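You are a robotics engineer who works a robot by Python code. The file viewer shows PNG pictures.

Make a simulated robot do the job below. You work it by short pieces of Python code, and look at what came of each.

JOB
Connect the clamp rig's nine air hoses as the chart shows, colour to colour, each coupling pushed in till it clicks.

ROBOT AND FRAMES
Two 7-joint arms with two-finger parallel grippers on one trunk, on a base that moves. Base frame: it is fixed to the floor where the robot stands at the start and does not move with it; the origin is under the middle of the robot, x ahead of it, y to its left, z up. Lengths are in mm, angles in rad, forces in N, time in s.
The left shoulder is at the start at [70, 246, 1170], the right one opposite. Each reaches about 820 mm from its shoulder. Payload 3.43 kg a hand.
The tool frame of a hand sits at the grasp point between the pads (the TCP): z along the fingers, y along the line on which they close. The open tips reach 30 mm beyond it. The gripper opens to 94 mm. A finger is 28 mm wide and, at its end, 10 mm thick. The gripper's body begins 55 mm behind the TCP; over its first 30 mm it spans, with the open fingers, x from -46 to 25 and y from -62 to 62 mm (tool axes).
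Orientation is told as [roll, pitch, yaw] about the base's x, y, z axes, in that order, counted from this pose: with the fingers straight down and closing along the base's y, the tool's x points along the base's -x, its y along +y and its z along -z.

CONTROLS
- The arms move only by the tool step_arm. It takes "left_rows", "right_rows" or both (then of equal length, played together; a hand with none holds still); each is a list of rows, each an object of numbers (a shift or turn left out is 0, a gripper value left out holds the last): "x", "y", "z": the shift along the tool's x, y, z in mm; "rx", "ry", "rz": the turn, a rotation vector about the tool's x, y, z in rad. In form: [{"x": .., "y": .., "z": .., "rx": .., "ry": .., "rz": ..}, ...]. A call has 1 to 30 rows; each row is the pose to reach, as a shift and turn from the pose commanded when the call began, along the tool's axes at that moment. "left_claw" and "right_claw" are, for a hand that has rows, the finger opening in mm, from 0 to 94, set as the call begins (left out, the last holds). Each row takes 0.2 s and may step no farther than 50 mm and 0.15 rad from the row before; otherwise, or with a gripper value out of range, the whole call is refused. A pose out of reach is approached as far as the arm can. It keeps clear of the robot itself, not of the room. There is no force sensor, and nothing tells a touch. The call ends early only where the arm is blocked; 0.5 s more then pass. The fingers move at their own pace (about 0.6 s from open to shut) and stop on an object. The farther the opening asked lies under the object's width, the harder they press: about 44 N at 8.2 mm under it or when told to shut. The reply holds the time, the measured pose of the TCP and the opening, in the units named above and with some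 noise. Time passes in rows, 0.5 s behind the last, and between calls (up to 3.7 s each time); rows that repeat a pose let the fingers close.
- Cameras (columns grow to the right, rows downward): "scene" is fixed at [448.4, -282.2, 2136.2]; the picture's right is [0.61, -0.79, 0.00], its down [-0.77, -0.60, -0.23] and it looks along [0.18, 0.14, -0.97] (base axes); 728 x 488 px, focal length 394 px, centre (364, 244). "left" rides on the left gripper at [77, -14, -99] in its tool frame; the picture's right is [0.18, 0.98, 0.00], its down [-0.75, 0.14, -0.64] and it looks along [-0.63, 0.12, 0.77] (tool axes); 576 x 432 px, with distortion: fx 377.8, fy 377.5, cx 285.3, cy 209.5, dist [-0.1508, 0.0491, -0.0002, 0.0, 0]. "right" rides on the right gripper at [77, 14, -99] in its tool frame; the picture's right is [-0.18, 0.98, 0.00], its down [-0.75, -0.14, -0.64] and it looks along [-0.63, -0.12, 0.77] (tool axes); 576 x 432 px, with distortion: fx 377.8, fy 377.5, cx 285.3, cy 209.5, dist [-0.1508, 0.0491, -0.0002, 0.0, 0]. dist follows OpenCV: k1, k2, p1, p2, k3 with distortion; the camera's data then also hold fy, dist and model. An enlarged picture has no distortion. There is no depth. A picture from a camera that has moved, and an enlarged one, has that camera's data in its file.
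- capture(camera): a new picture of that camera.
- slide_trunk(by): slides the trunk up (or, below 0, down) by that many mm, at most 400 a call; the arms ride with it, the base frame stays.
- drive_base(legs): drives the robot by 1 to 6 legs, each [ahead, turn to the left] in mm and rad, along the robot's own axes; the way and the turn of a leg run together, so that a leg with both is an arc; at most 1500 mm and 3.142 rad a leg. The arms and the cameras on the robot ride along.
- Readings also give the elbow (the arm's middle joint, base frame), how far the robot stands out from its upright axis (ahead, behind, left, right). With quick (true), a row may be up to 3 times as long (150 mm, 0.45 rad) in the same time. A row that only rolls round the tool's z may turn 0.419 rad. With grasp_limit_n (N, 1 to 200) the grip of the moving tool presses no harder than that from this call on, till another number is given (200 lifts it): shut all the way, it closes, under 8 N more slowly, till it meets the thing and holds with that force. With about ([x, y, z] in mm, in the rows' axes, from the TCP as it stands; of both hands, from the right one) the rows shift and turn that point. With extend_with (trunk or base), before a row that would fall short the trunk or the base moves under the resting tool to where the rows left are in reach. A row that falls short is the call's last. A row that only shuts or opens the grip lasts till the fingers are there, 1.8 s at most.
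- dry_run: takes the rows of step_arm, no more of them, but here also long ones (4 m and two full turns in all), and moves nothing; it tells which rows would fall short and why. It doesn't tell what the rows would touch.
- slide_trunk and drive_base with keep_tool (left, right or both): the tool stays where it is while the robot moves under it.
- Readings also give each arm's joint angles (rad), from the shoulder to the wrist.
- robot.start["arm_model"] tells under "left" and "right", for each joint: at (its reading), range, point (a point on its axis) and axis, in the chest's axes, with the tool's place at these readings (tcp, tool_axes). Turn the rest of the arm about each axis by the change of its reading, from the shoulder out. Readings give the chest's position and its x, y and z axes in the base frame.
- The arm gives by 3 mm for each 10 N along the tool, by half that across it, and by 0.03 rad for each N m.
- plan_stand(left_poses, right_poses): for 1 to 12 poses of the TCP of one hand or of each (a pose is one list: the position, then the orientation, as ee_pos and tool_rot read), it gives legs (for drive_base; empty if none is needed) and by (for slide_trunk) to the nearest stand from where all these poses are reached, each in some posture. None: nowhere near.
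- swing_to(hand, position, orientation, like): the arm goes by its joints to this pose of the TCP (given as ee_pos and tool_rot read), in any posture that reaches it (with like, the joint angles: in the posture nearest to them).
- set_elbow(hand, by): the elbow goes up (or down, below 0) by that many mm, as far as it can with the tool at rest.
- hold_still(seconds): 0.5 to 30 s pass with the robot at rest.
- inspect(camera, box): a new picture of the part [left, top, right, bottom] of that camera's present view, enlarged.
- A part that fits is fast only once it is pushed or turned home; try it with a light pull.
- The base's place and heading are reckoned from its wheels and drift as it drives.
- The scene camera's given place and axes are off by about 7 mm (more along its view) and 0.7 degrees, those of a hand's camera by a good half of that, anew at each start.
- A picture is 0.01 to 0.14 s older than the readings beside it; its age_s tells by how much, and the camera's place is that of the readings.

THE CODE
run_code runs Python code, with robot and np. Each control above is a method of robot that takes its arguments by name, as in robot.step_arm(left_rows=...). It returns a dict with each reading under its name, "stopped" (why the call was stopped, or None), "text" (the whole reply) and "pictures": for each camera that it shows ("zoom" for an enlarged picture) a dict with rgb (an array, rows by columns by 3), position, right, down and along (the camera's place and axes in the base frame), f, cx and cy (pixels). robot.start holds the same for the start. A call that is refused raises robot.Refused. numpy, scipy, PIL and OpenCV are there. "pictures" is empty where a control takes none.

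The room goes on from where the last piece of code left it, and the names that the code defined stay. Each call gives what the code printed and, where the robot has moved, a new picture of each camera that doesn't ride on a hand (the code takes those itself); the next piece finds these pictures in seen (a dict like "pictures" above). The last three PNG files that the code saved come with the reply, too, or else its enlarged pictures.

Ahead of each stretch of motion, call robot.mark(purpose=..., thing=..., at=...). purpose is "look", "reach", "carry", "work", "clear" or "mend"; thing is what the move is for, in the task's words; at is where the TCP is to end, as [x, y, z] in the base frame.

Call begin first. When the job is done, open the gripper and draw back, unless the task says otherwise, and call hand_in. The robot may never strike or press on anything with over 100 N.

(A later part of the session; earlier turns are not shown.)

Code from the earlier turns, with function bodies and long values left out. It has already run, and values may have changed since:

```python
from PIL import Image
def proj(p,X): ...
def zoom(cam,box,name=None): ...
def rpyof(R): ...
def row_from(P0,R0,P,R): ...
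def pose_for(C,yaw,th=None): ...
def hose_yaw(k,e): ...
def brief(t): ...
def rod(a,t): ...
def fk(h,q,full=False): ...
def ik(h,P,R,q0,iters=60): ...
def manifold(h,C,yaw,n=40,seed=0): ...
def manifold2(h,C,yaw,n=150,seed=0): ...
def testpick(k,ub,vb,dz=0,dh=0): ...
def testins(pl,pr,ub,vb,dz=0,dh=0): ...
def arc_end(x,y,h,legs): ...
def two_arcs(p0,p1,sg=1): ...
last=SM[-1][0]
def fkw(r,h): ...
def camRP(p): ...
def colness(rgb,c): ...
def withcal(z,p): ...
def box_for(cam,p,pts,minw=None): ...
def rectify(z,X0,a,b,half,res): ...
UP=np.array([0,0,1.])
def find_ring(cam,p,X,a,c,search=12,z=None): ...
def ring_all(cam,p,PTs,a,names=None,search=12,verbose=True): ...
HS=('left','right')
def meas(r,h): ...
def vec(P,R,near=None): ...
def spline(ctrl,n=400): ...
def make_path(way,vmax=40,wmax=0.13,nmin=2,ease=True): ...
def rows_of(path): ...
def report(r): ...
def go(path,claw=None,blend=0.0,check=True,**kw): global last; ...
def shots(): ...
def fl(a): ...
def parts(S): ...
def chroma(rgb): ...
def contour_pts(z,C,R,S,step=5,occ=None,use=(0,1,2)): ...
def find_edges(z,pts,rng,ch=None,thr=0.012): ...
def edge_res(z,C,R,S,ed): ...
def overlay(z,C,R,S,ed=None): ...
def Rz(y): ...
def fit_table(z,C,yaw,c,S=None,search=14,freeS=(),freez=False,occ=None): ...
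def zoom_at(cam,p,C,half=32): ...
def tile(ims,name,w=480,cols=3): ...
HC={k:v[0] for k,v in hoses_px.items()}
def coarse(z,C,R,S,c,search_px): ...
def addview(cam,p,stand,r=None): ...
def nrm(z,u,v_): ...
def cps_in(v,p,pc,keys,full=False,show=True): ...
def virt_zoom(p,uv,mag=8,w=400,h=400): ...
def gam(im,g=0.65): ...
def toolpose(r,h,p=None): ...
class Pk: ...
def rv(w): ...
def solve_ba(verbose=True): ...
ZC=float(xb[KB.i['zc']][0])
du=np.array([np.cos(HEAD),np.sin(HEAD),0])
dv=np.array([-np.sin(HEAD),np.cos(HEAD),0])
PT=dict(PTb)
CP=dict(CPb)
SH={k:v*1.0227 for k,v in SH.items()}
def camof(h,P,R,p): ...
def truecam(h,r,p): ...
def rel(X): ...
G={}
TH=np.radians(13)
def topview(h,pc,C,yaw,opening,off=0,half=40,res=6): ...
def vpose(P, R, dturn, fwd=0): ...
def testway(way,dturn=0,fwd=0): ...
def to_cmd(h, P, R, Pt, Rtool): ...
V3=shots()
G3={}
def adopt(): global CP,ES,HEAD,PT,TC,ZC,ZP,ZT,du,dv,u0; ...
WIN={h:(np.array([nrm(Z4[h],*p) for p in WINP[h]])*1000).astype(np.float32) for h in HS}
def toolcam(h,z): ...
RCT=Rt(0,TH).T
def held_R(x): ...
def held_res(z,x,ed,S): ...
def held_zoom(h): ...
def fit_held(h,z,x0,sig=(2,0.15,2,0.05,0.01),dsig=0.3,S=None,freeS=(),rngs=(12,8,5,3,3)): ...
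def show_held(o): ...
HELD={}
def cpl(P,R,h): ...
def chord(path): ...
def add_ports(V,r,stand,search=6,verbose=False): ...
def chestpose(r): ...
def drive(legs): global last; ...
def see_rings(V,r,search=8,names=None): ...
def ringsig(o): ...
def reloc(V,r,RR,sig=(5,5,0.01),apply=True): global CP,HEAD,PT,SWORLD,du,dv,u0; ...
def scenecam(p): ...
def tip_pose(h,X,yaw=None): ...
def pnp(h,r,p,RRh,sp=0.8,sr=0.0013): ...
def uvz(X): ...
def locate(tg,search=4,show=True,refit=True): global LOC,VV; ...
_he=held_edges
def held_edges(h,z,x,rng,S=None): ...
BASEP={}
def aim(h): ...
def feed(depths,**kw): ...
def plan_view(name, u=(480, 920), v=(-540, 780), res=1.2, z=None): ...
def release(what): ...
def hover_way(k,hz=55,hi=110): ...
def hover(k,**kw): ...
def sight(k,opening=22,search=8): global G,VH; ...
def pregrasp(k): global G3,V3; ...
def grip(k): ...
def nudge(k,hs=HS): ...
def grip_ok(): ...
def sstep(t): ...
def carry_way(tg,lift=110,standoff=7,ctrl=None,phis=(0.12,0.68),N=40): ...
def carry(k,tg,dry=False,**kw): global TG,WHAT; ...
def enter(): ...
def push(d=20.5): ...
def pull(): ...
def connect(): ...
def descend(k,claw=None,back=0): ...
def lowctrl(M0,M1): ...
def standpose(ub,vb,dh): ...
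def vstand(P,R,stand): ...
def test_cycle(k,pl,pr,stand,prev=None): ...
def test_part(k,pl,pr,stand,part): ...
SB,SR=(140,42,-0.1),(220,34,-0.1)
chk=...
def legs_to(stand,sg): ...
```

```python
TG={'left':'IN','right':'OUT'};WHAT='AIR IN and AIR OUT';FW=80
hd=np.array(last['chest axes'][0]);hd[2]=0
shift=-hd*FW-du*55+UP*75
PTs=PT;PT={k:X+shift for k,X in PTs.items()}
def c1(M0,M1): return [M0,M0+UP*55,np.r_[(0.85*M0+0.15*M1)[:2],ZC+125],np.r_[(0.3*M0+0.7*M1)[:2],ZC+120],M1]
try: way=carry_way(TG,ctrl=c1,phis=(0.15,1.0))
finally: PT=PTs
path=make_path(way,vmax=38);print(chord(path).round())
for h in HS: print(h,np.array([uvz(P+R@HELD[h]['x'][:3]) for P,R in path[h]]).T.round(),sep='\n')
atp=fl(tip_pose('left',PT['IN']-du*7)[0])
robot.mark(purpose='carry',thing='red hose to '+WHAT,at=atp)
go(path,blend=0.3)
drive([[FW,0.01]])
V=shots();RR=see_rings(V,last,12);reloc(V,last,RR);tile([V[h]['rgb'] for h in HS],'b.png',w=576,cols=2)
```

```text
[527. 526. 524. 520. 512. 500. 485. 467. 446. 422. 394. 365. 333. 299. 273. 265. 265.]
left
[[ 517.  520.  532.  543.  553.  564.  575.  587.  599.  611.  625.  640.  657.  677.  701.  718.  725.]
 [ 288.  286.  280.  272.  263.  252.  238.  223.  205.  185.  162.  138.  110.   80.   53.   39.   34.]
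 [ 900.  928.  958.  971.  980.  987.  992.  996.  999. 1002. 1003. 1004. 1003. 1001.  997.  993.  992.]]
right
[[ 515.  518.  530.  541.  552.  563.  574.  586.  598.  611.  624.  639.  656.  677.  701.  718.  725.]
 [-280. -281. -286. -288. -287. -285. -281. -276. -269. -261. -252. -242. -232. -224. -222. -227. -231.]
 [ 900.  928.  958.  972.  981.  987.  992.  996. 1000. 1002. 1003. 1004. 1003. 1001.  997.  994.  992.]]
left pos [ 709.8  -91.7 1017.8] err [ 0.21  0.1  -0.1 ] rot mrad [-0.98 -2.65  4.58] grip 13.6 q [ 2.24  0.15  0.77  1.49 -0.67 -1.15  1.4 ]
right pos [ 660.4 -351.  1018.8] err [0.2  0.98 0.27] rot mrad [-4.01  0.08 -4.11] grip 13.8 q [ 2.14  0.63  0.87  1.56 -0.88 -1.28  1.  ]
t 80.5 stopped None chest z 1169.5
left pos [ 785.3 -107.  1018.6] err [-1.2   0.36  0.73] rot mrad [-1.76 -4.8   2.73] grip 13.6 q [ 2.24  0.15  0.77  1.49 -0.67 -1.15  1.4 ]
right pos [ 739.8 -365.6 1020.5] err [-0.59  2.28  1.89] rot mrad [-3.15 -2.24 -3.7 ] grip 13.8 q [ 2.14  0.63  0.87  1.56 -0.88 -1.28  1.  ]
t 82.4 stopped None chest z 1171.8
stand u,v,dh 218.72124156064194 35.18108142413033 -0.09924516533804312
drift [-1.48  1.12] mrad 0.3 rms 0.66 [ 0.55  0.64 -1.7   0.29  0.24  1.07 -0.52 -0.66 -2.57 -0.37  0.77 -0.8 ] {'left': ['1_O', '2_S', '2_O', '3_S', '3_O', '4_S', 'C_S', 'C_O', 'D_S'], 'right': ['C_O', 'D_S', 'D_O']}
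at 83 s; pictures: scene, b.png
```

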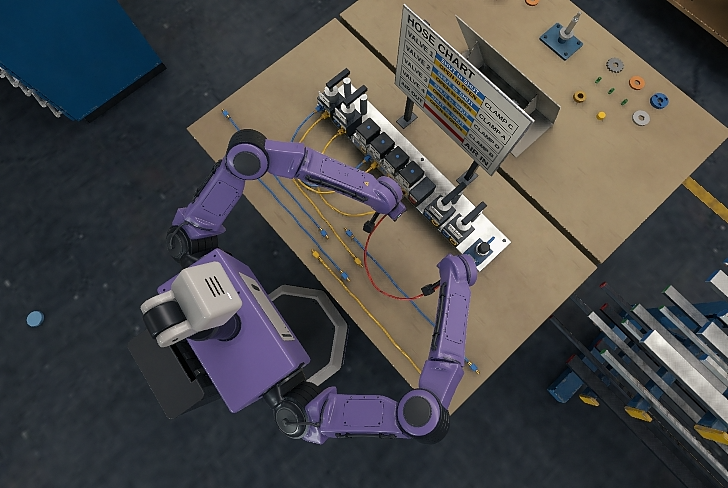

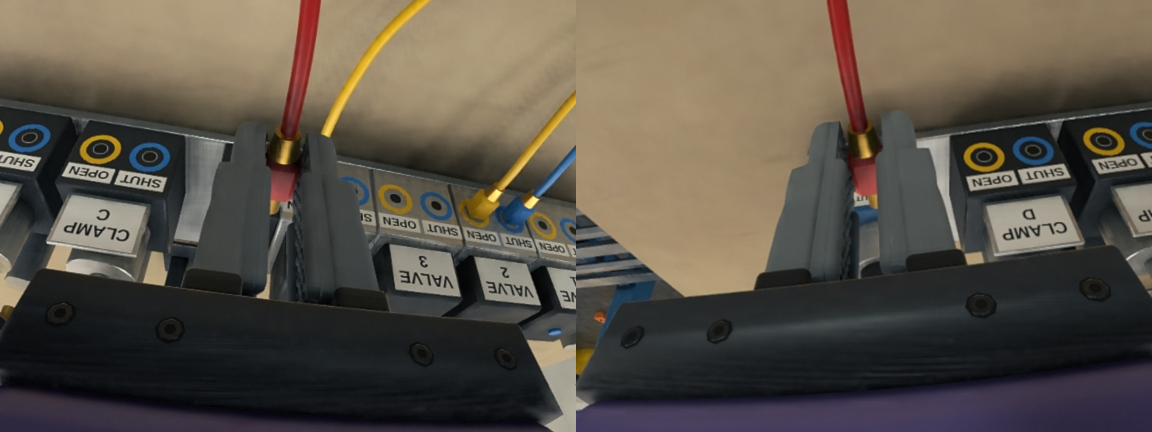

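```python
way={h:[tip_pose(h,PT[TG[h]]-du*28+UP*45),tip_pose(h,PT[TG[h]]-du*16+UP*4),tip_pose(h,PT[TG[h]]-du*8)] for h in HS}
robot.mark(purpose='carry',thing='red hose to '+WHAT,at=fl(way['left'][-1][0]))
go(make_path(way,vmax=28));locate(TG)
```

```text
left pos [ 841.3 -124.1  942.6] err [ 3.3  -1.34 -0.3 ] rot mrad [-4.71 -2.78  1.68] grip 13.6 q [ 1.98  0.05  0.72  1.18 -0.7  -1.09  1.25]
right pos [ 789.5 -382.1  944.1] err [0.82 0.85 0.57] rot mrad [-3.26  2.56 -2.28] grip 13.8 q [ 1.9   0.5   0.89  1.27 -0.92 -1.17  0.86]
t 85.2 stopped None chest z 1169.9
left IN tip-port u,v,z [-6.19 -0.64  0.28] axis mrad [ 7.95 17.2 ] slip [0.06 0.07 0.02] pitch 0.72 | tool-cmd [ 1.68 -0.71 -0.15] | y [-2.04  0.13 -0.29  0.06  0.1  -0.42] sd [0.05 0.08 0.06] res 0.51 {'3_S': 232, '3_O': 240, '4_S': 238, 'IN': 58, 'C_S': 240, 'C_O': 240}
right OUT tip-port u,v,z [-8.33  1.11  0.28] axis mrad [-2.08  1.07] slip [ 0.05 -0.12  0.08] pitch 0.59 | tool-cmd [-0.33  1.46  0.03] | y [-1.05  0.87 -0.61  0.06  0.09  0.19] sd [0.3  0.12 0.24] res 0.10 {'D_S': 240, 'D_O': 240}
at 85 s; pictures: scene, a.png
```

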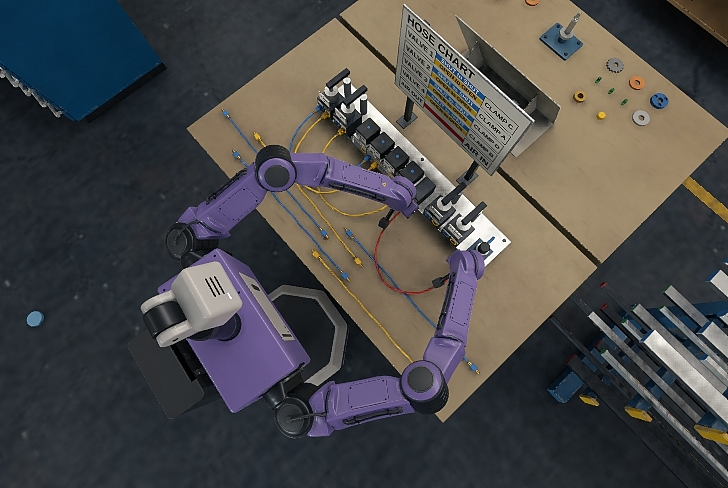

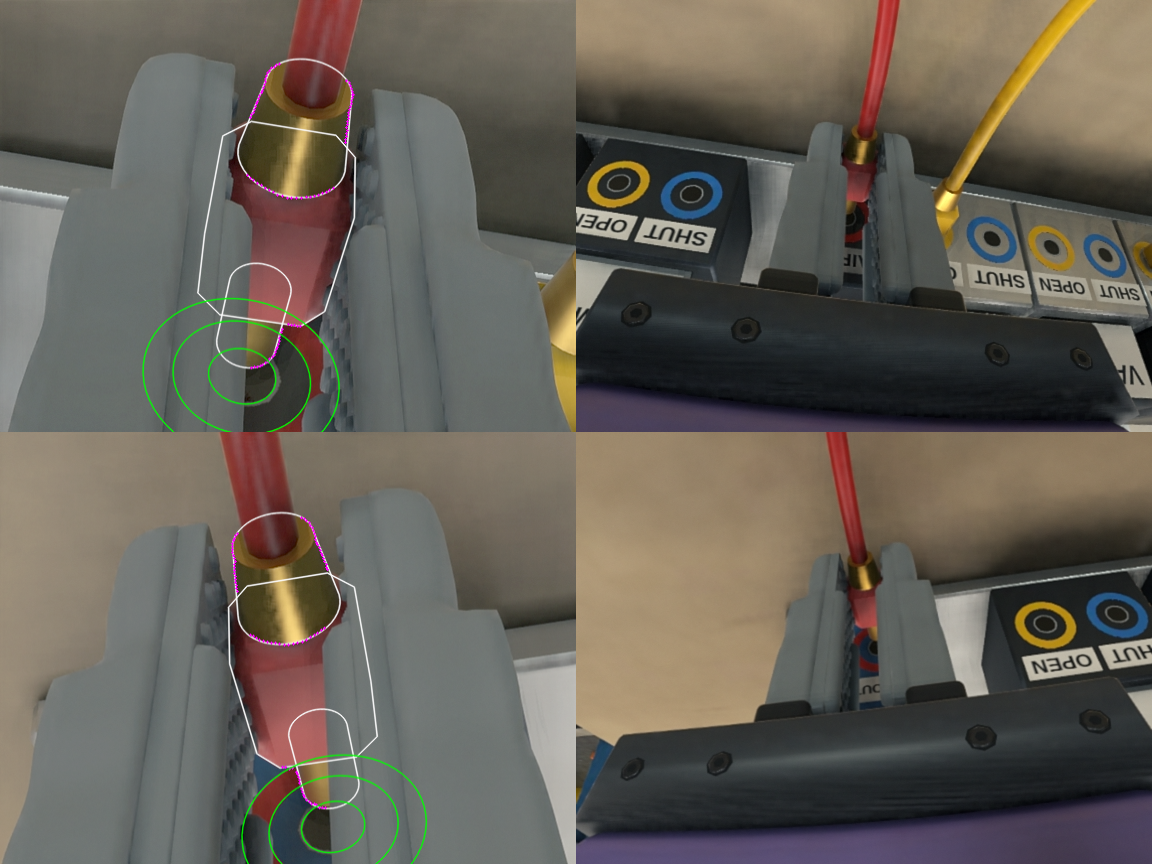

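```python
for h in HS: LOC[h]['e'][2]-=0.2
connect()
plan_view('b.png');
```

```text
left pos [ 851.4 -125.5  942.5] err [ 0.3  -1.06 -0.32] rot mrad [-3.18  2.22 -1.69] grip 13.6 q [ 1.95  0.05  0.75  1.11 -0.69 -1.13  1.22]
right pos [ 802.5 -385.7  942.9] err [-1.08  1.04 -0.55] rot mrad [-2.49  7.67 -1.39] grip 13.8 q [ 1.87  0.45  0.91  1.17 -0.87 -1.2   0.82]
t 86.8 stopped None chest z 1170.4
left IN tip-port u,v,z [ 3.97  0.05 -0.61] axis mrad [ 0.99 -0.1 ] slip [0. 0. 0.] pitch 0.00 | tool-cmd [-1.17 -0.39 -0.46] | y [-1.68  0.86 -0.7  -0.37  0.18  0.1 ] sd [0.05 0.07 0.05] res 0.18 {'3_S': 236, '3_O': 240, '4_S': 237, 'C_S': 240, 'C_O': 240}
right OUT tip-port u,v,z [ 5.29  0.22 -0.67] axis mrad [  0.77 -14.62] slip [0. 0. 0.] pitch 0.00 | tool-cmd [-1.84  1.49 -0.3 ] | y [-0.87  1.02  0.13  0.16  0.01  0.2 ] sd [0.31 0.12 0.25] res 0.13 {'D_S': 186, 'D_O': 240}
entered True
left pos [ 860.7 -127.3  942.2] err [-3.69 -0.49 -0.62] rot mrad [-2.54  7.75 -2.64] grip 13.6 q [ 1.91  0.03  0.76  1.03 -0.66 -1.16  1.19]
right pos [ 811.5 -387.3  942. ] err [-5.37  1.8  -1.45] rot mrad [ 0.02 11.72  1.92] grip 13.8 q [ 1.84  0.42  0.92  1.09 -0.84 -1.22  0.78]
t 88.0 stopped None chest z 1170.4
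left IN tip-port u,v,z [12.17  0.03 -0.66] axis mrad [ 0.42 -6.24] slip [0. 0. 0.] pitch 0.00 | tool-cmd [-6.3  -0.38 -0.3 ] | y [-3.1   1.22 -0.11 -0.49  0.23  0.03] sd [0.05 0.06 0.04] res 0.25 {'3_S': 240, '3_O': 240, '4_S': 235, '4_O': 48, 'C_S': 240, 'C_O': 206}
right OUT tip-port u,v,z [14.16  0.31 -0.92] axis mrad [  4.33 -18.8 ] slip [0. 0. 0.] pitch 0.00 | tool-cmd [-6.36  1.39 -0.4 ] | y [-0.93  0.67  0.96  0.22 -0.03  0.34] sd [0.29 0.12 0.25] res 0.25 {'D_S': 162, 'D_O': 240}
clicked False
at 88 s; pictures: scene, a.png, b.png
```

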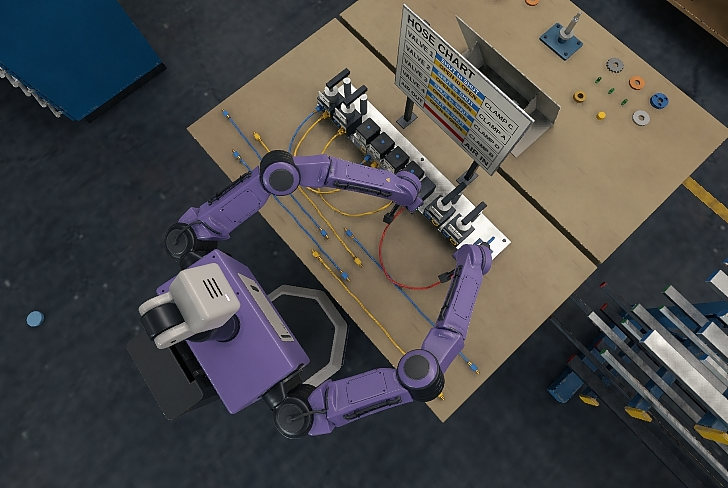

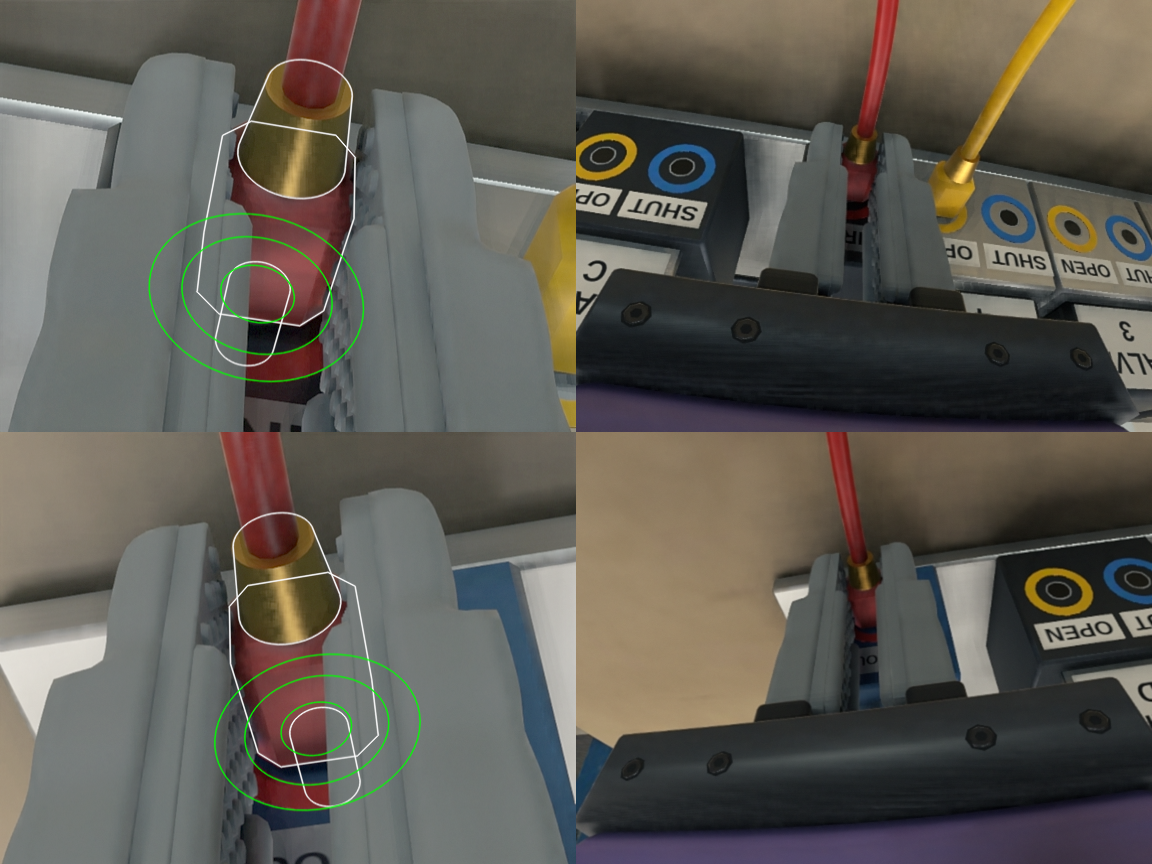

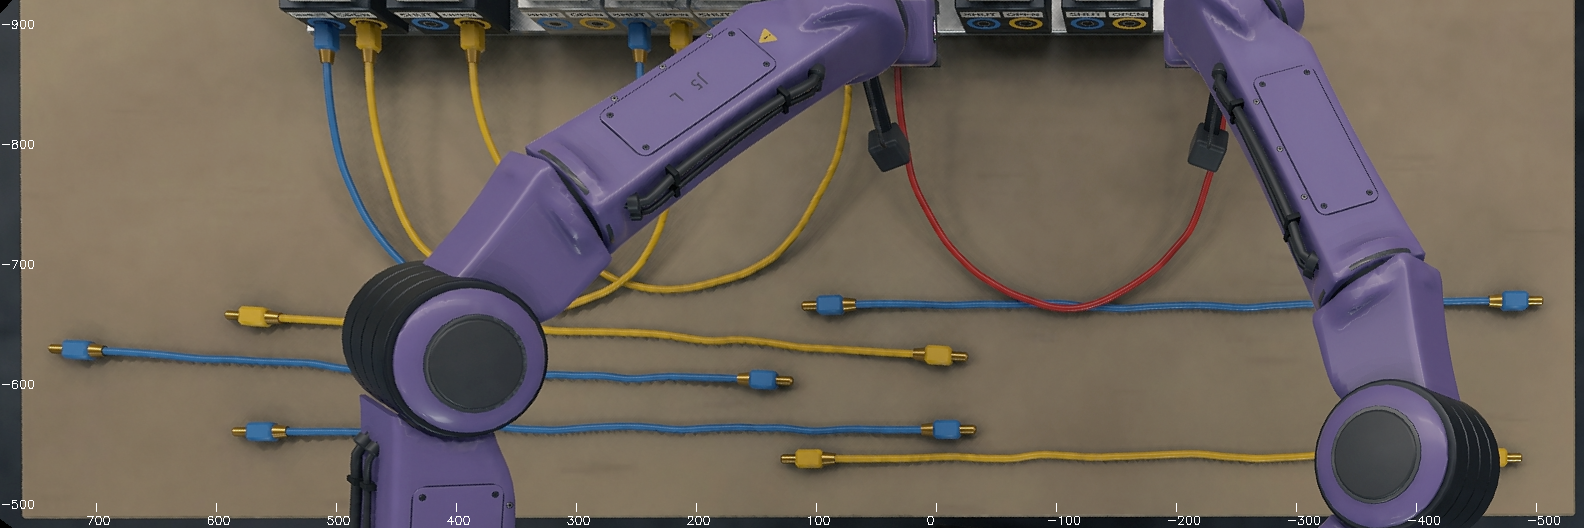

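```python
h='left';L_=LOC[h]
for names in (['3_S','3_O','4_S','C_S'],['C_S','C_O','4_S'],list(L_['RR'])):
    P,R,inf=pnp(h,last,VV[h],{k:L_['RR'][k] for k in names},sp=2.0,sr=0.002)
    print(names,'tip',uvz(P+R@HELD[h]['tip']-PT['IN']),'finger corner',uvz(P+R@np.array([-14,8,30])-PT['IN']),'body edge',uvz(P+R@np.array([-46,0,-55])-PT['IN']),inf['y'],inf['res'])
o=fit_held(h,held_zoom(h),HELD[h]['x'],sig=(2,0.1,2,0.02,0.005),rngs=(8,5,3,3));print(RCT.T@(o['x'][:3]-HELD[h]['x'][:3]),np.degrees(o['x'][3:]),o['info'])
z=zoom('left',[240,160,336,232]);Image.fromarray(gam(z['rgb'],0.5)).save('a.png')
z=zoom('right',[246,160,342,232]);Image.fromarray(gam(z['rgb'],0.5)).save('b.png')
z=zoom('scene',[375,165,455,219],'c.png')
print(last['chest axes'][0])
```

```text
['3_S', '3_O', '4_S', 'C_S'] tip [12.16  0.03 -0.65] finger corner [-2.38  7.89 -0.42] body edge [10.38  0.34 89.55] [-1.25  0.49 -0.04 -0.37  0.1  -0.04] [-0.12 -0.25  0.15  0.05  0.02  0.25 -0.04 -0.07]
['C_S', 'C_O', '4_S'] tip [12.17  0.02 -0.64] finger corner [-2.37  7.87 -0.41] body edge [10.39  0.29 89.55] [-1.25  0.47 -0.04 -0.16  0.06  0.16] [ 0.01 -0.11 -0.03  0.11  0.03 -0.02]
['3_S', '3_O', '4_S', '4_O', 'C_S', 'C_O'] tip [12.17  0.04 -0.65] finger corner [-2.37  7.9  -0.42] body edge [10.39  0.35 89.54] [-1.25  0.5  -0.04 -0.37  0.1  -0.03] [-0.13 -0.27  0.13  0.03 -0.03  0.21  0.48  0.37 -0.26 -0.17  0.14  0.05]
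[ 0.04 -0.    0.06] [0.84 0.13] {0: (6, 1.0, 1.0), 1: (13, -0.3, 1.4), 2: (45, -0.7, 1.0), 3: (22, -0.2, 0.5)}
[0.9621, -0.2725, 0.0026]
at 88 s; pictures: a.png, b.png, c.png
```

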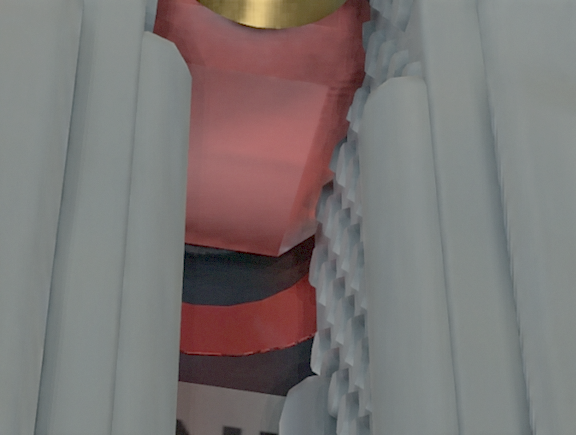

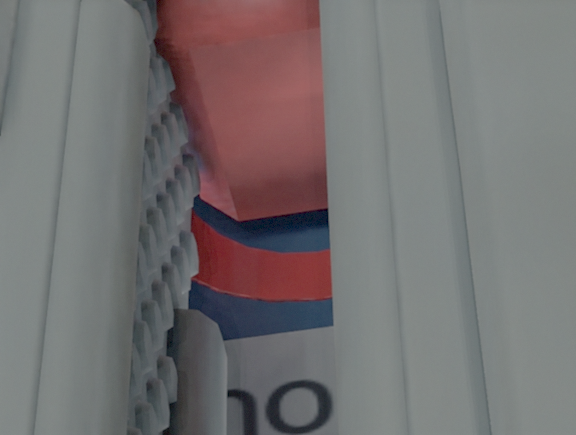

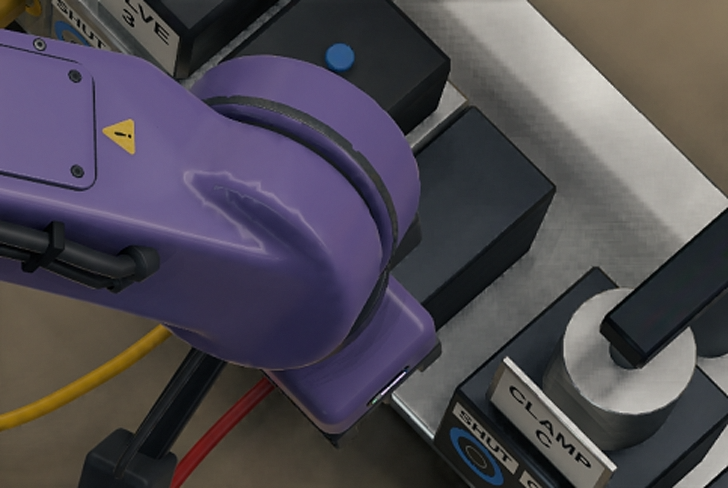

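```python
robot.mark(purpose='work',thing='push red coupling home in AIR IN',at=fl(BASEP['left']+du*13))
feed({'left':[22,23]});locate(TG,refit=False)
z=zoom('left',[240,160,336,232]);Image.fromarray(gam(z['rgb'],0.5)).save('b.png')
print(last['chest axes'][0])
```

```text
left pos [ 862.  -127.6  942.9] err [-4.85 -0.35  0.08] rot mrad [-0.85  9.36 -2.93] grip 13.6 q [ 1.9   0.03  0.76  1.02 -0.66 -1.17  1.18]
right pos [ 811.5 -387.3  942. ] err [-5.37  1.8  -1.45] rot mrad [-0.97 11.71  1.76] grip 13.8 q [ 1.84  0.42  0.92  1.09 -0.84 -1.22  0.78]
t 88.6 stopped None chest z 1170.3
left IN tip-port u,v,z [13.95  0.04 -0.66] axis mrad [ 0.55 -7.2 ] slip [0. 0. 0.] pitch 0.00 | tool-cmd [-7.   -0.39 -0.26] | y [-2.06  0.92 -0.61 -1.11  0.31 -0.09] sd [0.05 0.06 0.04] res 0.33 {'3_S': 228, '3_O': 240, '4_S': 236, '4_O': 56, 'C_S': 240, 'C_O': 198}
right OUT tip-port u,v,z [14.12  0.3  -0.88] axis mrad [  4.09 -18.6 ] slip [0. 0. 0.] pitch 0.00 | tool-cmd [-6.4   1.4  -0.36] | y [-0.95  0.72  1.03  0.32 -0.05  0.27] sd [0.29 0.12 0.25] res 0.26 {'D_S': 162, 'D_O': 240}
[0.9622, -0.2724, 0.003]
at 89 s; pictures: scene, a.png, b.png
```

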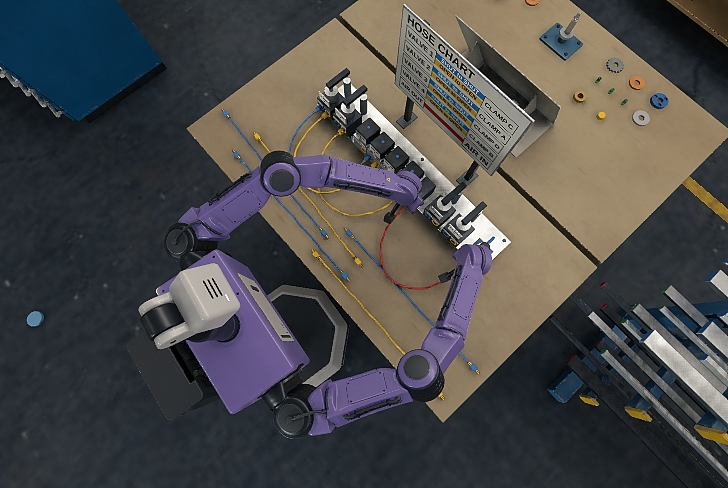

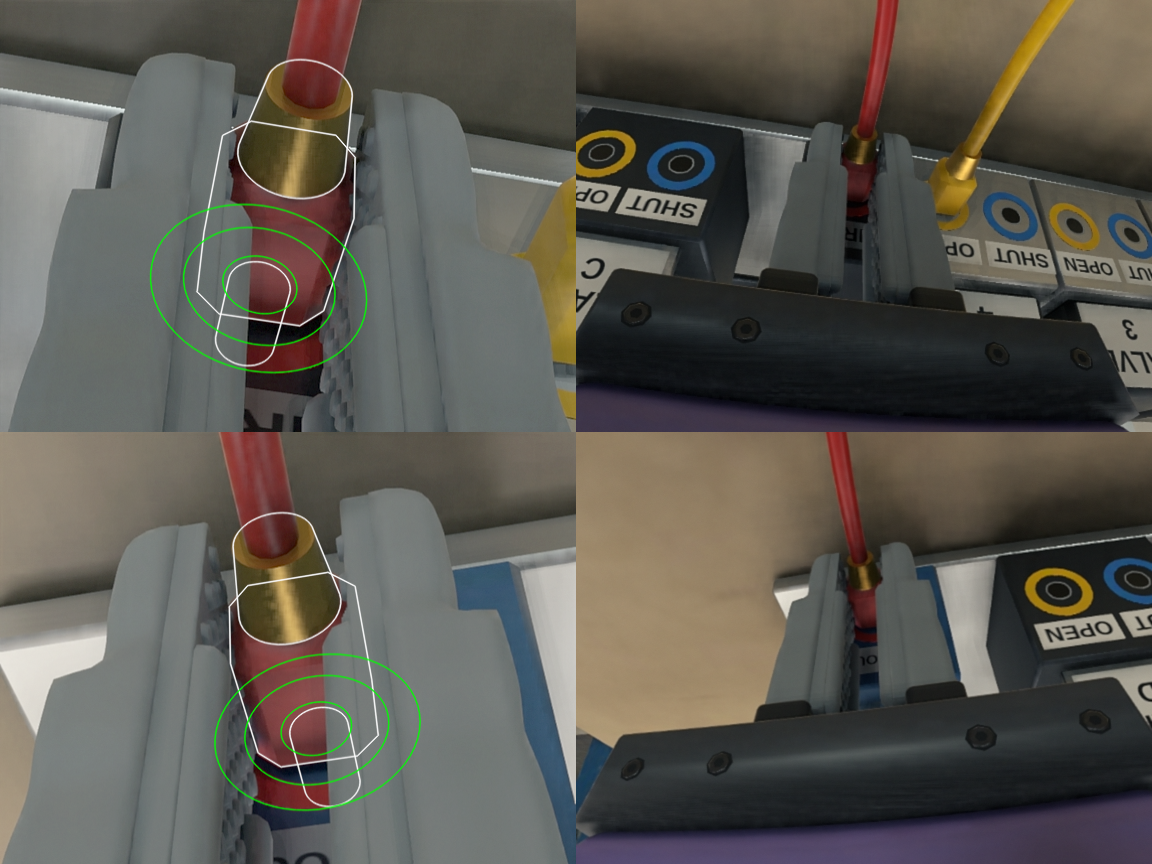

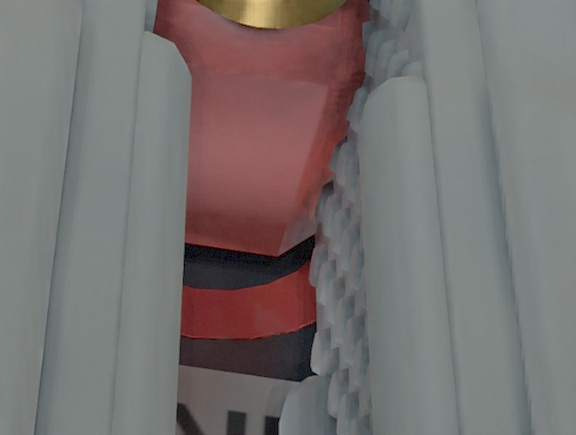

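```python
def seat(h): e=LOC[h]['e'];return e[0]+1.1*e[2]
def seated():
    print('seat',{h:round(float(seat(h)),2) for h in HS});return all(seat(h)>12.8 for h in HS)
def push(d=22.5):
    feed({h:[11,15,19,d] for h in HS});locate(TG,refit=False);return seated()
def pull():
    robot.mark(purpose='work',thing='light pull on the couplings in '+WHAT,at=fl(BASEP['left']+du*10.5))
    feed({h:[15,11.5,10.5] for h in HS});locate(TG,refit=False);return seated()
print(pull(),last['chest axes'][0])
plan_view('b.png',u=(560,920),v=(-330,200),res=2.6);
```

```text
left pos [ 860.7 -126.8  942.2] err [ 6.16 -1.74 -0.62] rot mrad [-10.67  -6.6   -2.62] grip 13.6 q [ 1.94  0.04  0.74  1.09 -0.69 -1.12  1.2 ]
right pos [ 811.2 -387.2  941.5] err [ 4.18  0.15 -1.95] rot mrad [-0.37 -3.8  -0.43] grip 13.8 q [ 1.87  0.45  0.9   1.15 -0.87 -1.19  0.8 ]
t 89.6 stopped None chest z 1170.9
left IN tip-port u,v,z [13.81  0.11 -0.55] axis mrad [0.53 9.43] slip [0. 0. 0.] pitch 0.00 | tool-cmd [ 4.92 -0.18 -0.74] | y [-1.85  0.47 -0.44 -0.64  0.21 -0.13] sd [0.04 0.06 0.04] res 0.44 {'3_S': 226, '3_O': 240, '4_S': 235, '4_O': 52, 'C_S': 240, 'C_O': 206}
right OUT tip-port u,v,z [13.95  0.23 -0.7 ] axis mrad [ 2.1  -4.09] slip [0. 0. 0.] pitch 0.00 | tool-cmd [ 3.04  1.34 -0.73] | y [-1.31  0.83  1.11  0.22 -0.02  0.49] sd [0.3  0.12 0.25] res 0.34 {'D_S': 162, 'D_O': 240}
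seat {'left': 13.2, 'right': 13.18}
True [0.9623, -0.272, -0.0025]
at 90 s; pictures: scene, a.png, b.png
```

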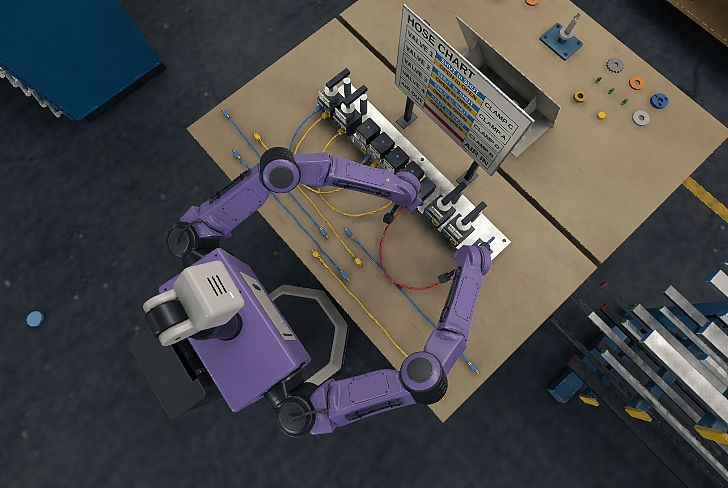

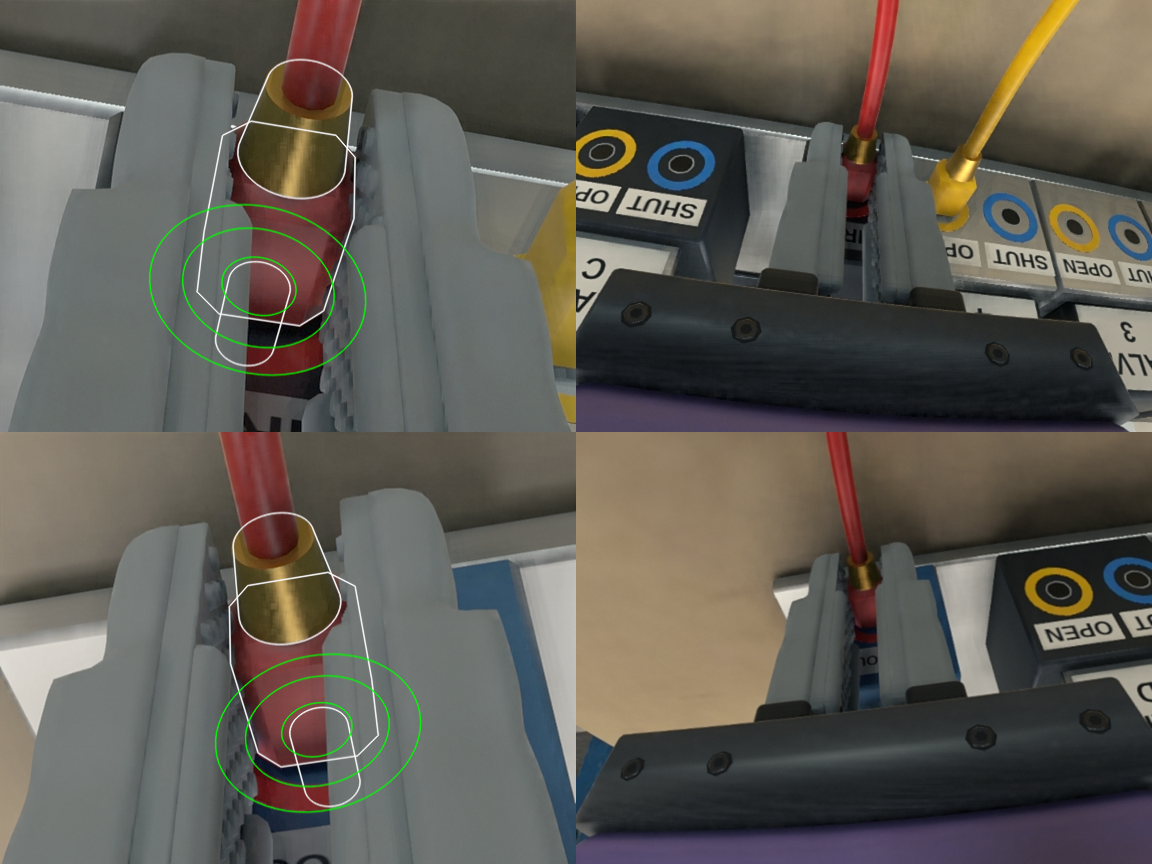

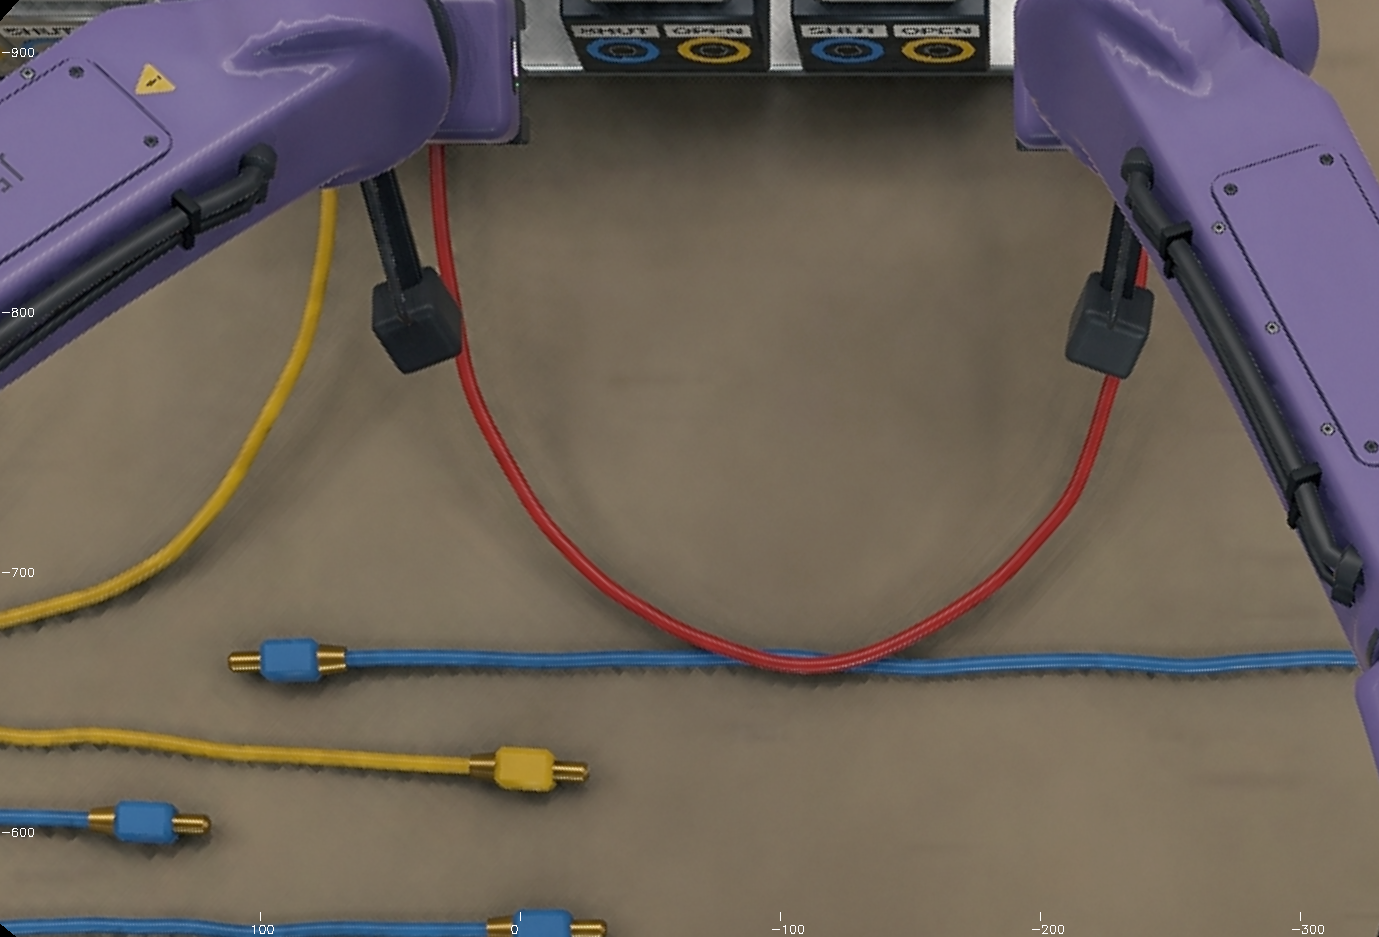

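```python
release('red hose, now connected')
CP[(4,'L')]=du*666+dv*89+UP*ZC
hover(4,hz=52,hi=100)
sight(4)
```

```text
left pos [ 838.7 -123.9  994.2] err [ 1.88 -2.   -0.62] rot mrad [-3.8  -1.26  5.67] grip 21.8 q [ 2.07  0.08  0.78  1.21 -0.64 -1.2   1.27]
right pos [ 790.1 -385.   995. ] err [ 0.8  -0.81 -0.45] rot mrad [-3.15  2.44 -6.88] grip 21.9 q [ 1.99  0.52  0.91  1.28 -0.84 -1.28  0.88]
t 91.9 stopped None chest z 1170.6
left pos [669.7 -40.5 963.1] err [ 0.56  1.16 -1.41] rot mrad [-1.33 -3.26  0.31] grip 21.8 q [ 2.54 -0.18  0.47  1.85 -0.16 -1.    2.75]
right pos [ 576.6 -578.2  965.2] err [0.18 0.75 0.69] rot mrad [-1.46 -0.26 -4.38] grip 21.9 q [ 2.53  0.93  0.22  1.72 -0.94 -1.32  2.25]
t 95.5 stopped None chest z 1170.4
left C [666.79  88.38 886.32] moved [ 0.79 -0.62  0.  ] dyaw 0.020 mad 0.88 129 | free dz -1.55 mad 0.55
right C [ 669.9  -481.32  886.32] moved [0.77 0.12 0.  ] dyaw 0.000 mad 0.87 139 | free dz -1.87 mad 0.63
at 95 s; pictures: scene, a.png
```

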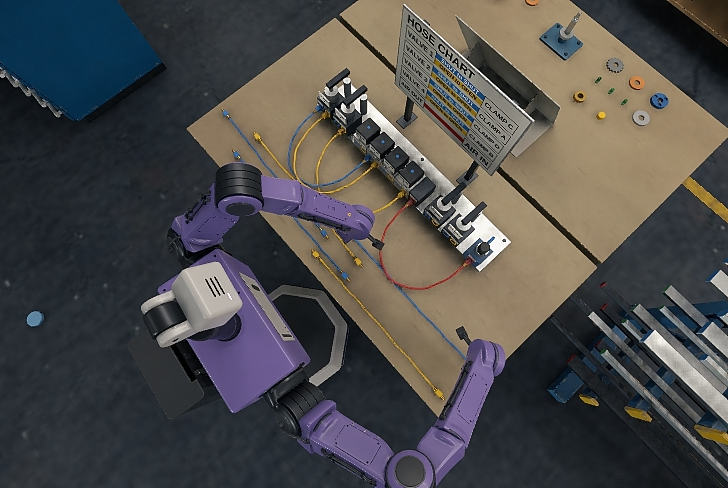

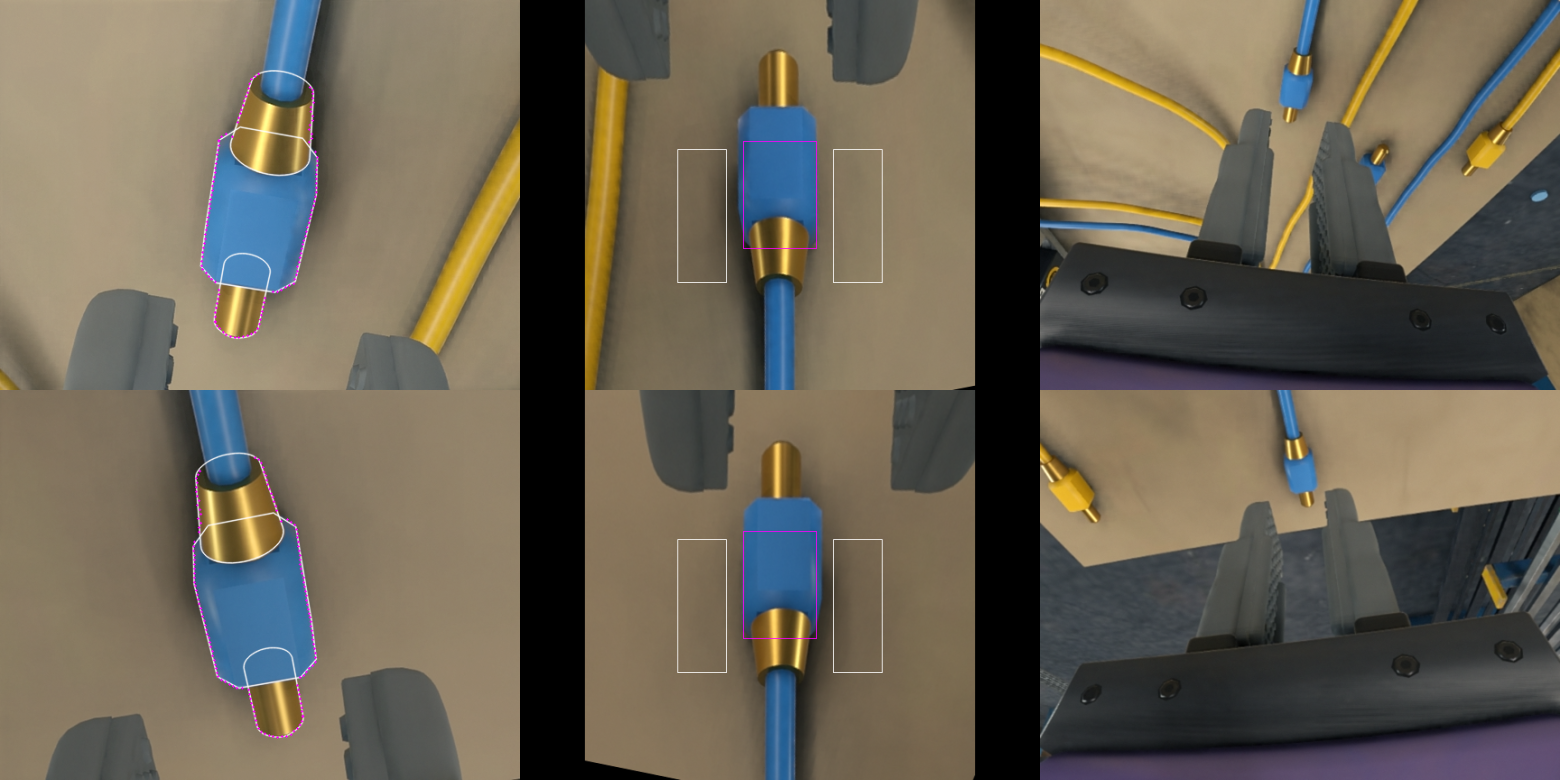

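```python
descend(4);print(grip_ok())
def c4(M0,M1):
    top=lambda X:np.r_[X[:2],ZC+110];W=M1-du*85
    return [M0,M0-du*18+UP*12,M0-du*36+UP*34,top(M0-du*30+dv*10)-UP*5,top(0.15*M0+0.85*W)+UP*8,M1-du*45+UP*56,M1-du*20+UP*3,M1]
kw=dict(ctrl=c4,phis=(0.27,0.74))
if grip_ok(): grip(4);carry(4,{'left':'3_S','right':'D_S'},dry=True,**kw)
```

```text
left pos [670.  -40.7 915.3] err [0.3  2.46 2.36] rot mrad [-1.51 -2.17 -0.83] grip 21.8 q [ 2.42 -0.24  0.43  1.82 -0.21 -0.89  2.76]
right pos [ 575.9 -579.5  912.9] err [-0.7   0.17  1.37] rot mrad [-2.95  1.02  2.45] grip 21.9 q [ 2.37  0.92  0.25  1.69 -1.04 -1.19  2.24]
t 97.0 stopped None chest z 1169.7
left plane [-3.95  0.26 30.74] size [-7.56  0.97 35.27] mad 0.95 dyaw 0.002 | tip over table 5.2, front corner at 8.5, side 0.4
right plane [-5.85 -0.   28.75] size [-6.68 -0.16 29.8 ] mad 0.83 dyaw -0.008 | tip over table 2.4, front corner at 7.7, side -0.1
False
at 97 s; pictures: scene, a.png
```

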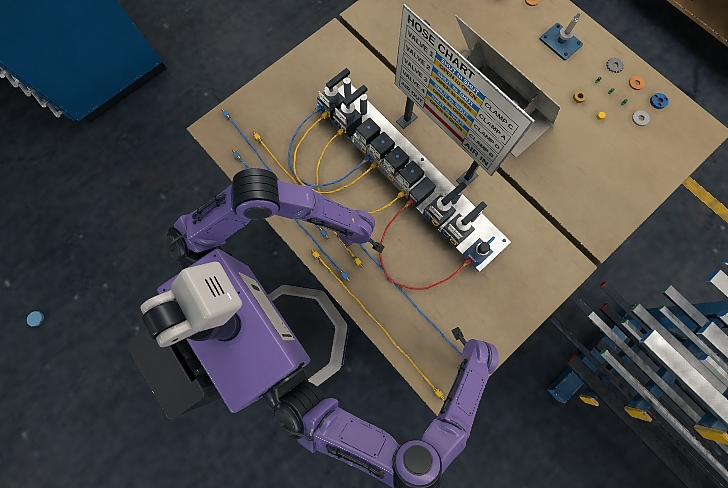

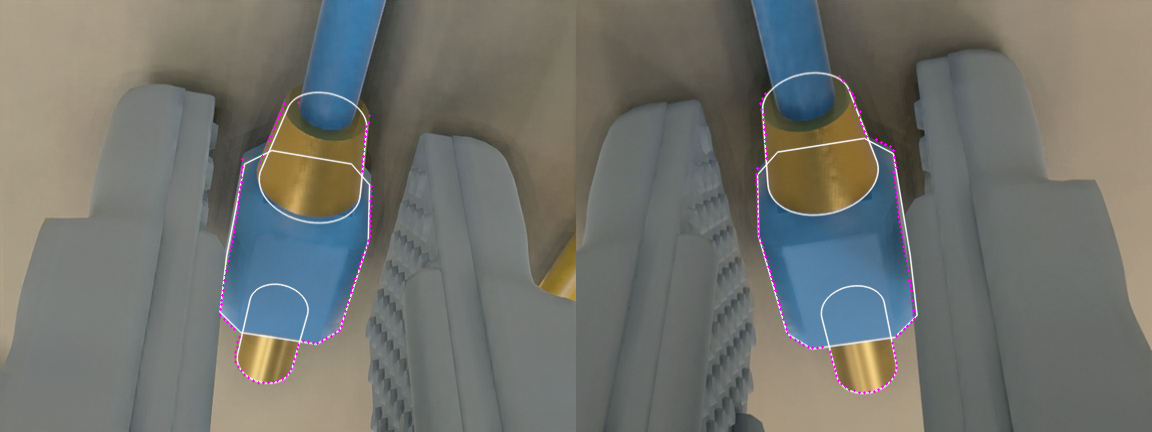

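```python
def fit_open(h,z,x0,dsig):
    global WIN,held_edges
    W0,he=WIN,held_edges
    def edges(h_,z_,x,rng,S=None):
        S=S or SH;C=x[:3];R=held_R(x);sg=-1 if h_=='left' else 1;cq=proj(z_,C)
        pts=[p for p in contour_pts(z_,C,R,S,step=4) if not(p[0]==0 and p[2][0]*sg>0.45)]
        a=[e for e in _he(h_,z_,x,rng,S) if e[0]==3]
        return find_edges(z_,pts,rng,thr=0.008)+a
    try:
        WIN={h:np.array([[-2e3,-2e3],[2e3,-2e3],[2e3,2e3],[-2e3,2e3]],np.float32)};held_edges=edges
        return fit_held(h,z,x0,sig=(4,3,4,0.002,0.05),dsig=dsig,rngs=(12,8,5,3,3))
    finally: WIN,held_edges=W0,he
def pregrasp(k):
    global G3,V3
    V3=shots();ims=[];G3={}
    for h in HS:
        pc=truecam(h,last,V3[h]);Pt,Rtl=toolpose(last,h,V3[h]);z=zoom_at(h,pc,G[h]['C'],28)
        o=fit_table(z,np.r_[G[h]['C'][:2],ZC],G[h]['yaw'],HC[k],search=4);a=Rtl.T@(o['C']-Pt);pitch=rpyof(Rtl)[1]+TH;zt=toolcam(h,z)
        o1=fit_open(h,zt,[*a,pitch,0],0.05);d=o1['x'][:3]-zt['position'];d/=np.linalg.norm(d)
        a=o1['x'][:3]+d*(ZC-(Pt+Rtl@o1['x'][:3])[2])/(Rtl@d)[2]
        o2=fit_open(h,zt,[*a,pitch,o1['x'][4]],3.0);b=o2['x'][:3];w=0.4 if np.linalg.norm(b-a)<3 else 0.15;c=(1-w)*a+w*b
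        rel_=RCT.T@(c-np.array([14,0,30]))
        print(h,'plane',a,'size',b,'yaw %.3f'%o2['x'][4],o2['info'],'| tip over table %.1f, front corner at %.1f, side %.1f'%(7.6-rel_[2],27.3-rel_[0],c[1]))
        G3[h]=dict(C=Pt+Rtl@c,yaw=o['yaw'],ct=c,pitch=pitch);ims+=[show_held(o2)]
    tile(ims,'a.png',w=576,cols=2)
pregrasp(4)
```

```text
left plane [-3.95  0.23 30.74] size [-4.41  0.33 31.4 ] yaw 0.005 {0: (51, 0.1, 0.6), 1: (32, 0.1, 0.4), 2: (33, -0.6, 0.9), 3: (22, -0.0, 0.2)} | tip over table 4.5, front corner at 9.4, side 0.3
right plane [-5.9   0.02 28.77] size [-6.45 -0.1  29.6 ] yaw -0.008 {0: (54, 0.0, 0.6), 1: (34, 0.1, 0.3), 2: (35, -0.3, 0.6), 3: (22, 0.0, 0.2)} | tip over table 2.2, front corner at 7.9, side -0.0
at 97 s; pictures: a.png
```

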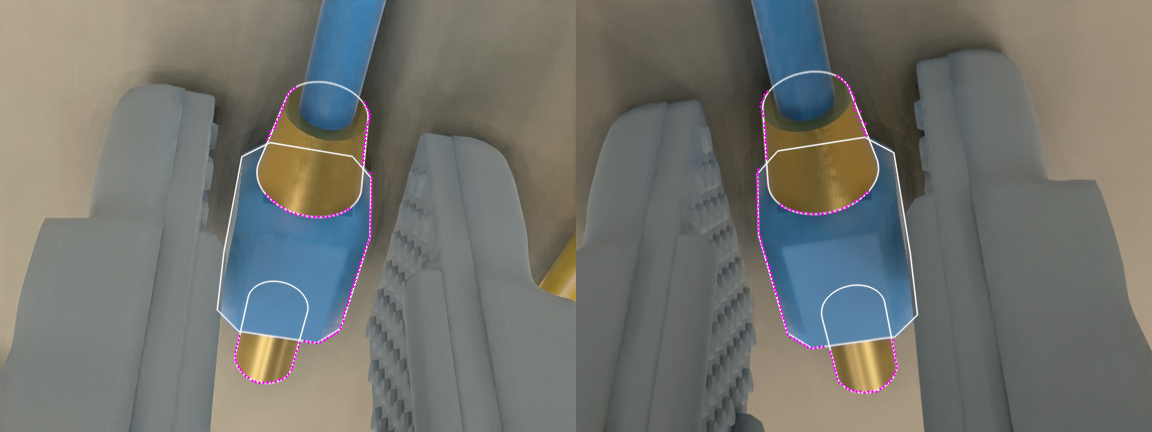

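```python
nudge(4,('left',));print(grip_ok())
if grip_ok(): grip(4);carry(4,{'left':'3_S','right':'D_S'},dry=True,**kw)
```

```text
left pos [669.  -41.9 912.8] err [-0.19  2.81  2.96] rot mrad [-1.83 -2.51 -0.96] grip 21.8 q [ 2.41 -0.24  0.43  1.81 -0.21 -0.88  2.77]
right pos [ 575.9 -579.4  912.9] err [-0.7   0.27  1.37] rot mrad [-2.53 -0.14  1.8 ] grip 21.9 q [ 2.37  0.93  0.25  1.69 -1.04 -1.19  2.24]
t 97.6 stopped None chest z 1169.8
left plane [-5.87 -0.2  28.56] size [-6.26 -0.12 29.11] yaw 0.005 {0: (58, 0.2, 0.6), 1: (31, -0.1, 0.5), 2: (32, -0.6, 0.9), 3: (22, 0.1, 0.1)} | tip over table 1.9, front corner at 8.1, side -0.2
right plane [-5.89  0.02 28.77] size [-6.39 -0.08 29.52] yaw -0.007 {0: (54, 0.1, 0.7), 1: (34, -0.1, 0.4), 2: (33, -0.6, 1.0), 3: (22, 0.1, 0.1)} | tip over table 2.2, front corner at 7.9, side -0.0
True
left pos [669.5 -42.9 912. ] err [0.31 1.81 2.16] rot mrad [ 0.18 -1.17  0.15] grip 13.8 q [ 2.41 -0.24  0.43  1.81 -0.21 -0.89  2.77]
right pos [ 576.8 -579.   912.9] err [0.2  0.67 1.37] rot mrad [-2.57  0.06  2.99] grip 13.4 q [ 2.37  0.92  0.25  1.69 -1.04 -1.19  2.24]
t 98.3 stopped None chest z 1170.3
left held [-6.49  0.05 28.41] [0.12 0.22] moved [0.37 0.05 0.46] tip [-30.08   0.15  33.81] {0: (5, 0.6, 0.6), 1: (17, 2.1, 2.1), 2: (42, 1.0, 1.3), 3: (22, -0.1, 0.2)}
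right held [-6.44  0.   28.84] [-0.09 -0.2 ] moved [0.29 0.   0.3 ] tip [-30.01  -0.08  34.32] {0: (4, -0.5, 0.5), 1: (19, 1.2, 1.2), 2: (42, 0.4, 0.6), 3: (22, 0.1, 0.1)}
19 chord [524. 523. 522. 520. 514. 505. 493. 478. 460. 439. 416. 390. 362. 332. 302. 295. 295. 295. 295.]
left
[[654. 638. 637. 646. 657. 669. 681. 693. 706. 718. 731. 744. 757. 770. 786. 811. 833. 850. 858.]
 [ 85.  86.  93. 105. 115. 125. 134. 142. 148. 153. 156. 158. 157. 154. 152. 162. 167. 167. 167.]
 [893. 917. 953. 970. 979. 986. 990. 993. 995. 997. 997. 997. 996. 993. 986. 965. 935. 920. 917.]]
right
[[ 658.  641.  640.  649.  660.  671.  683.  695.  707.  720.  732.  744.  757.  770.  786.  810.  833.  850.  858.]
 [-481. -480. -472. -457. -440. -419. -396. -370. -342. -312. -281. -249. -217. -184. -151. -133. -128. -128. -128.]
 [ 894.  919.  955.  972.  980.  987.  991.  994.  996.  997.  998.  998.  996.  993.  986.  965.  935.  920.  917.]]
every row is in reach
at 98 s; pictures: scene, a.png, b.png
```

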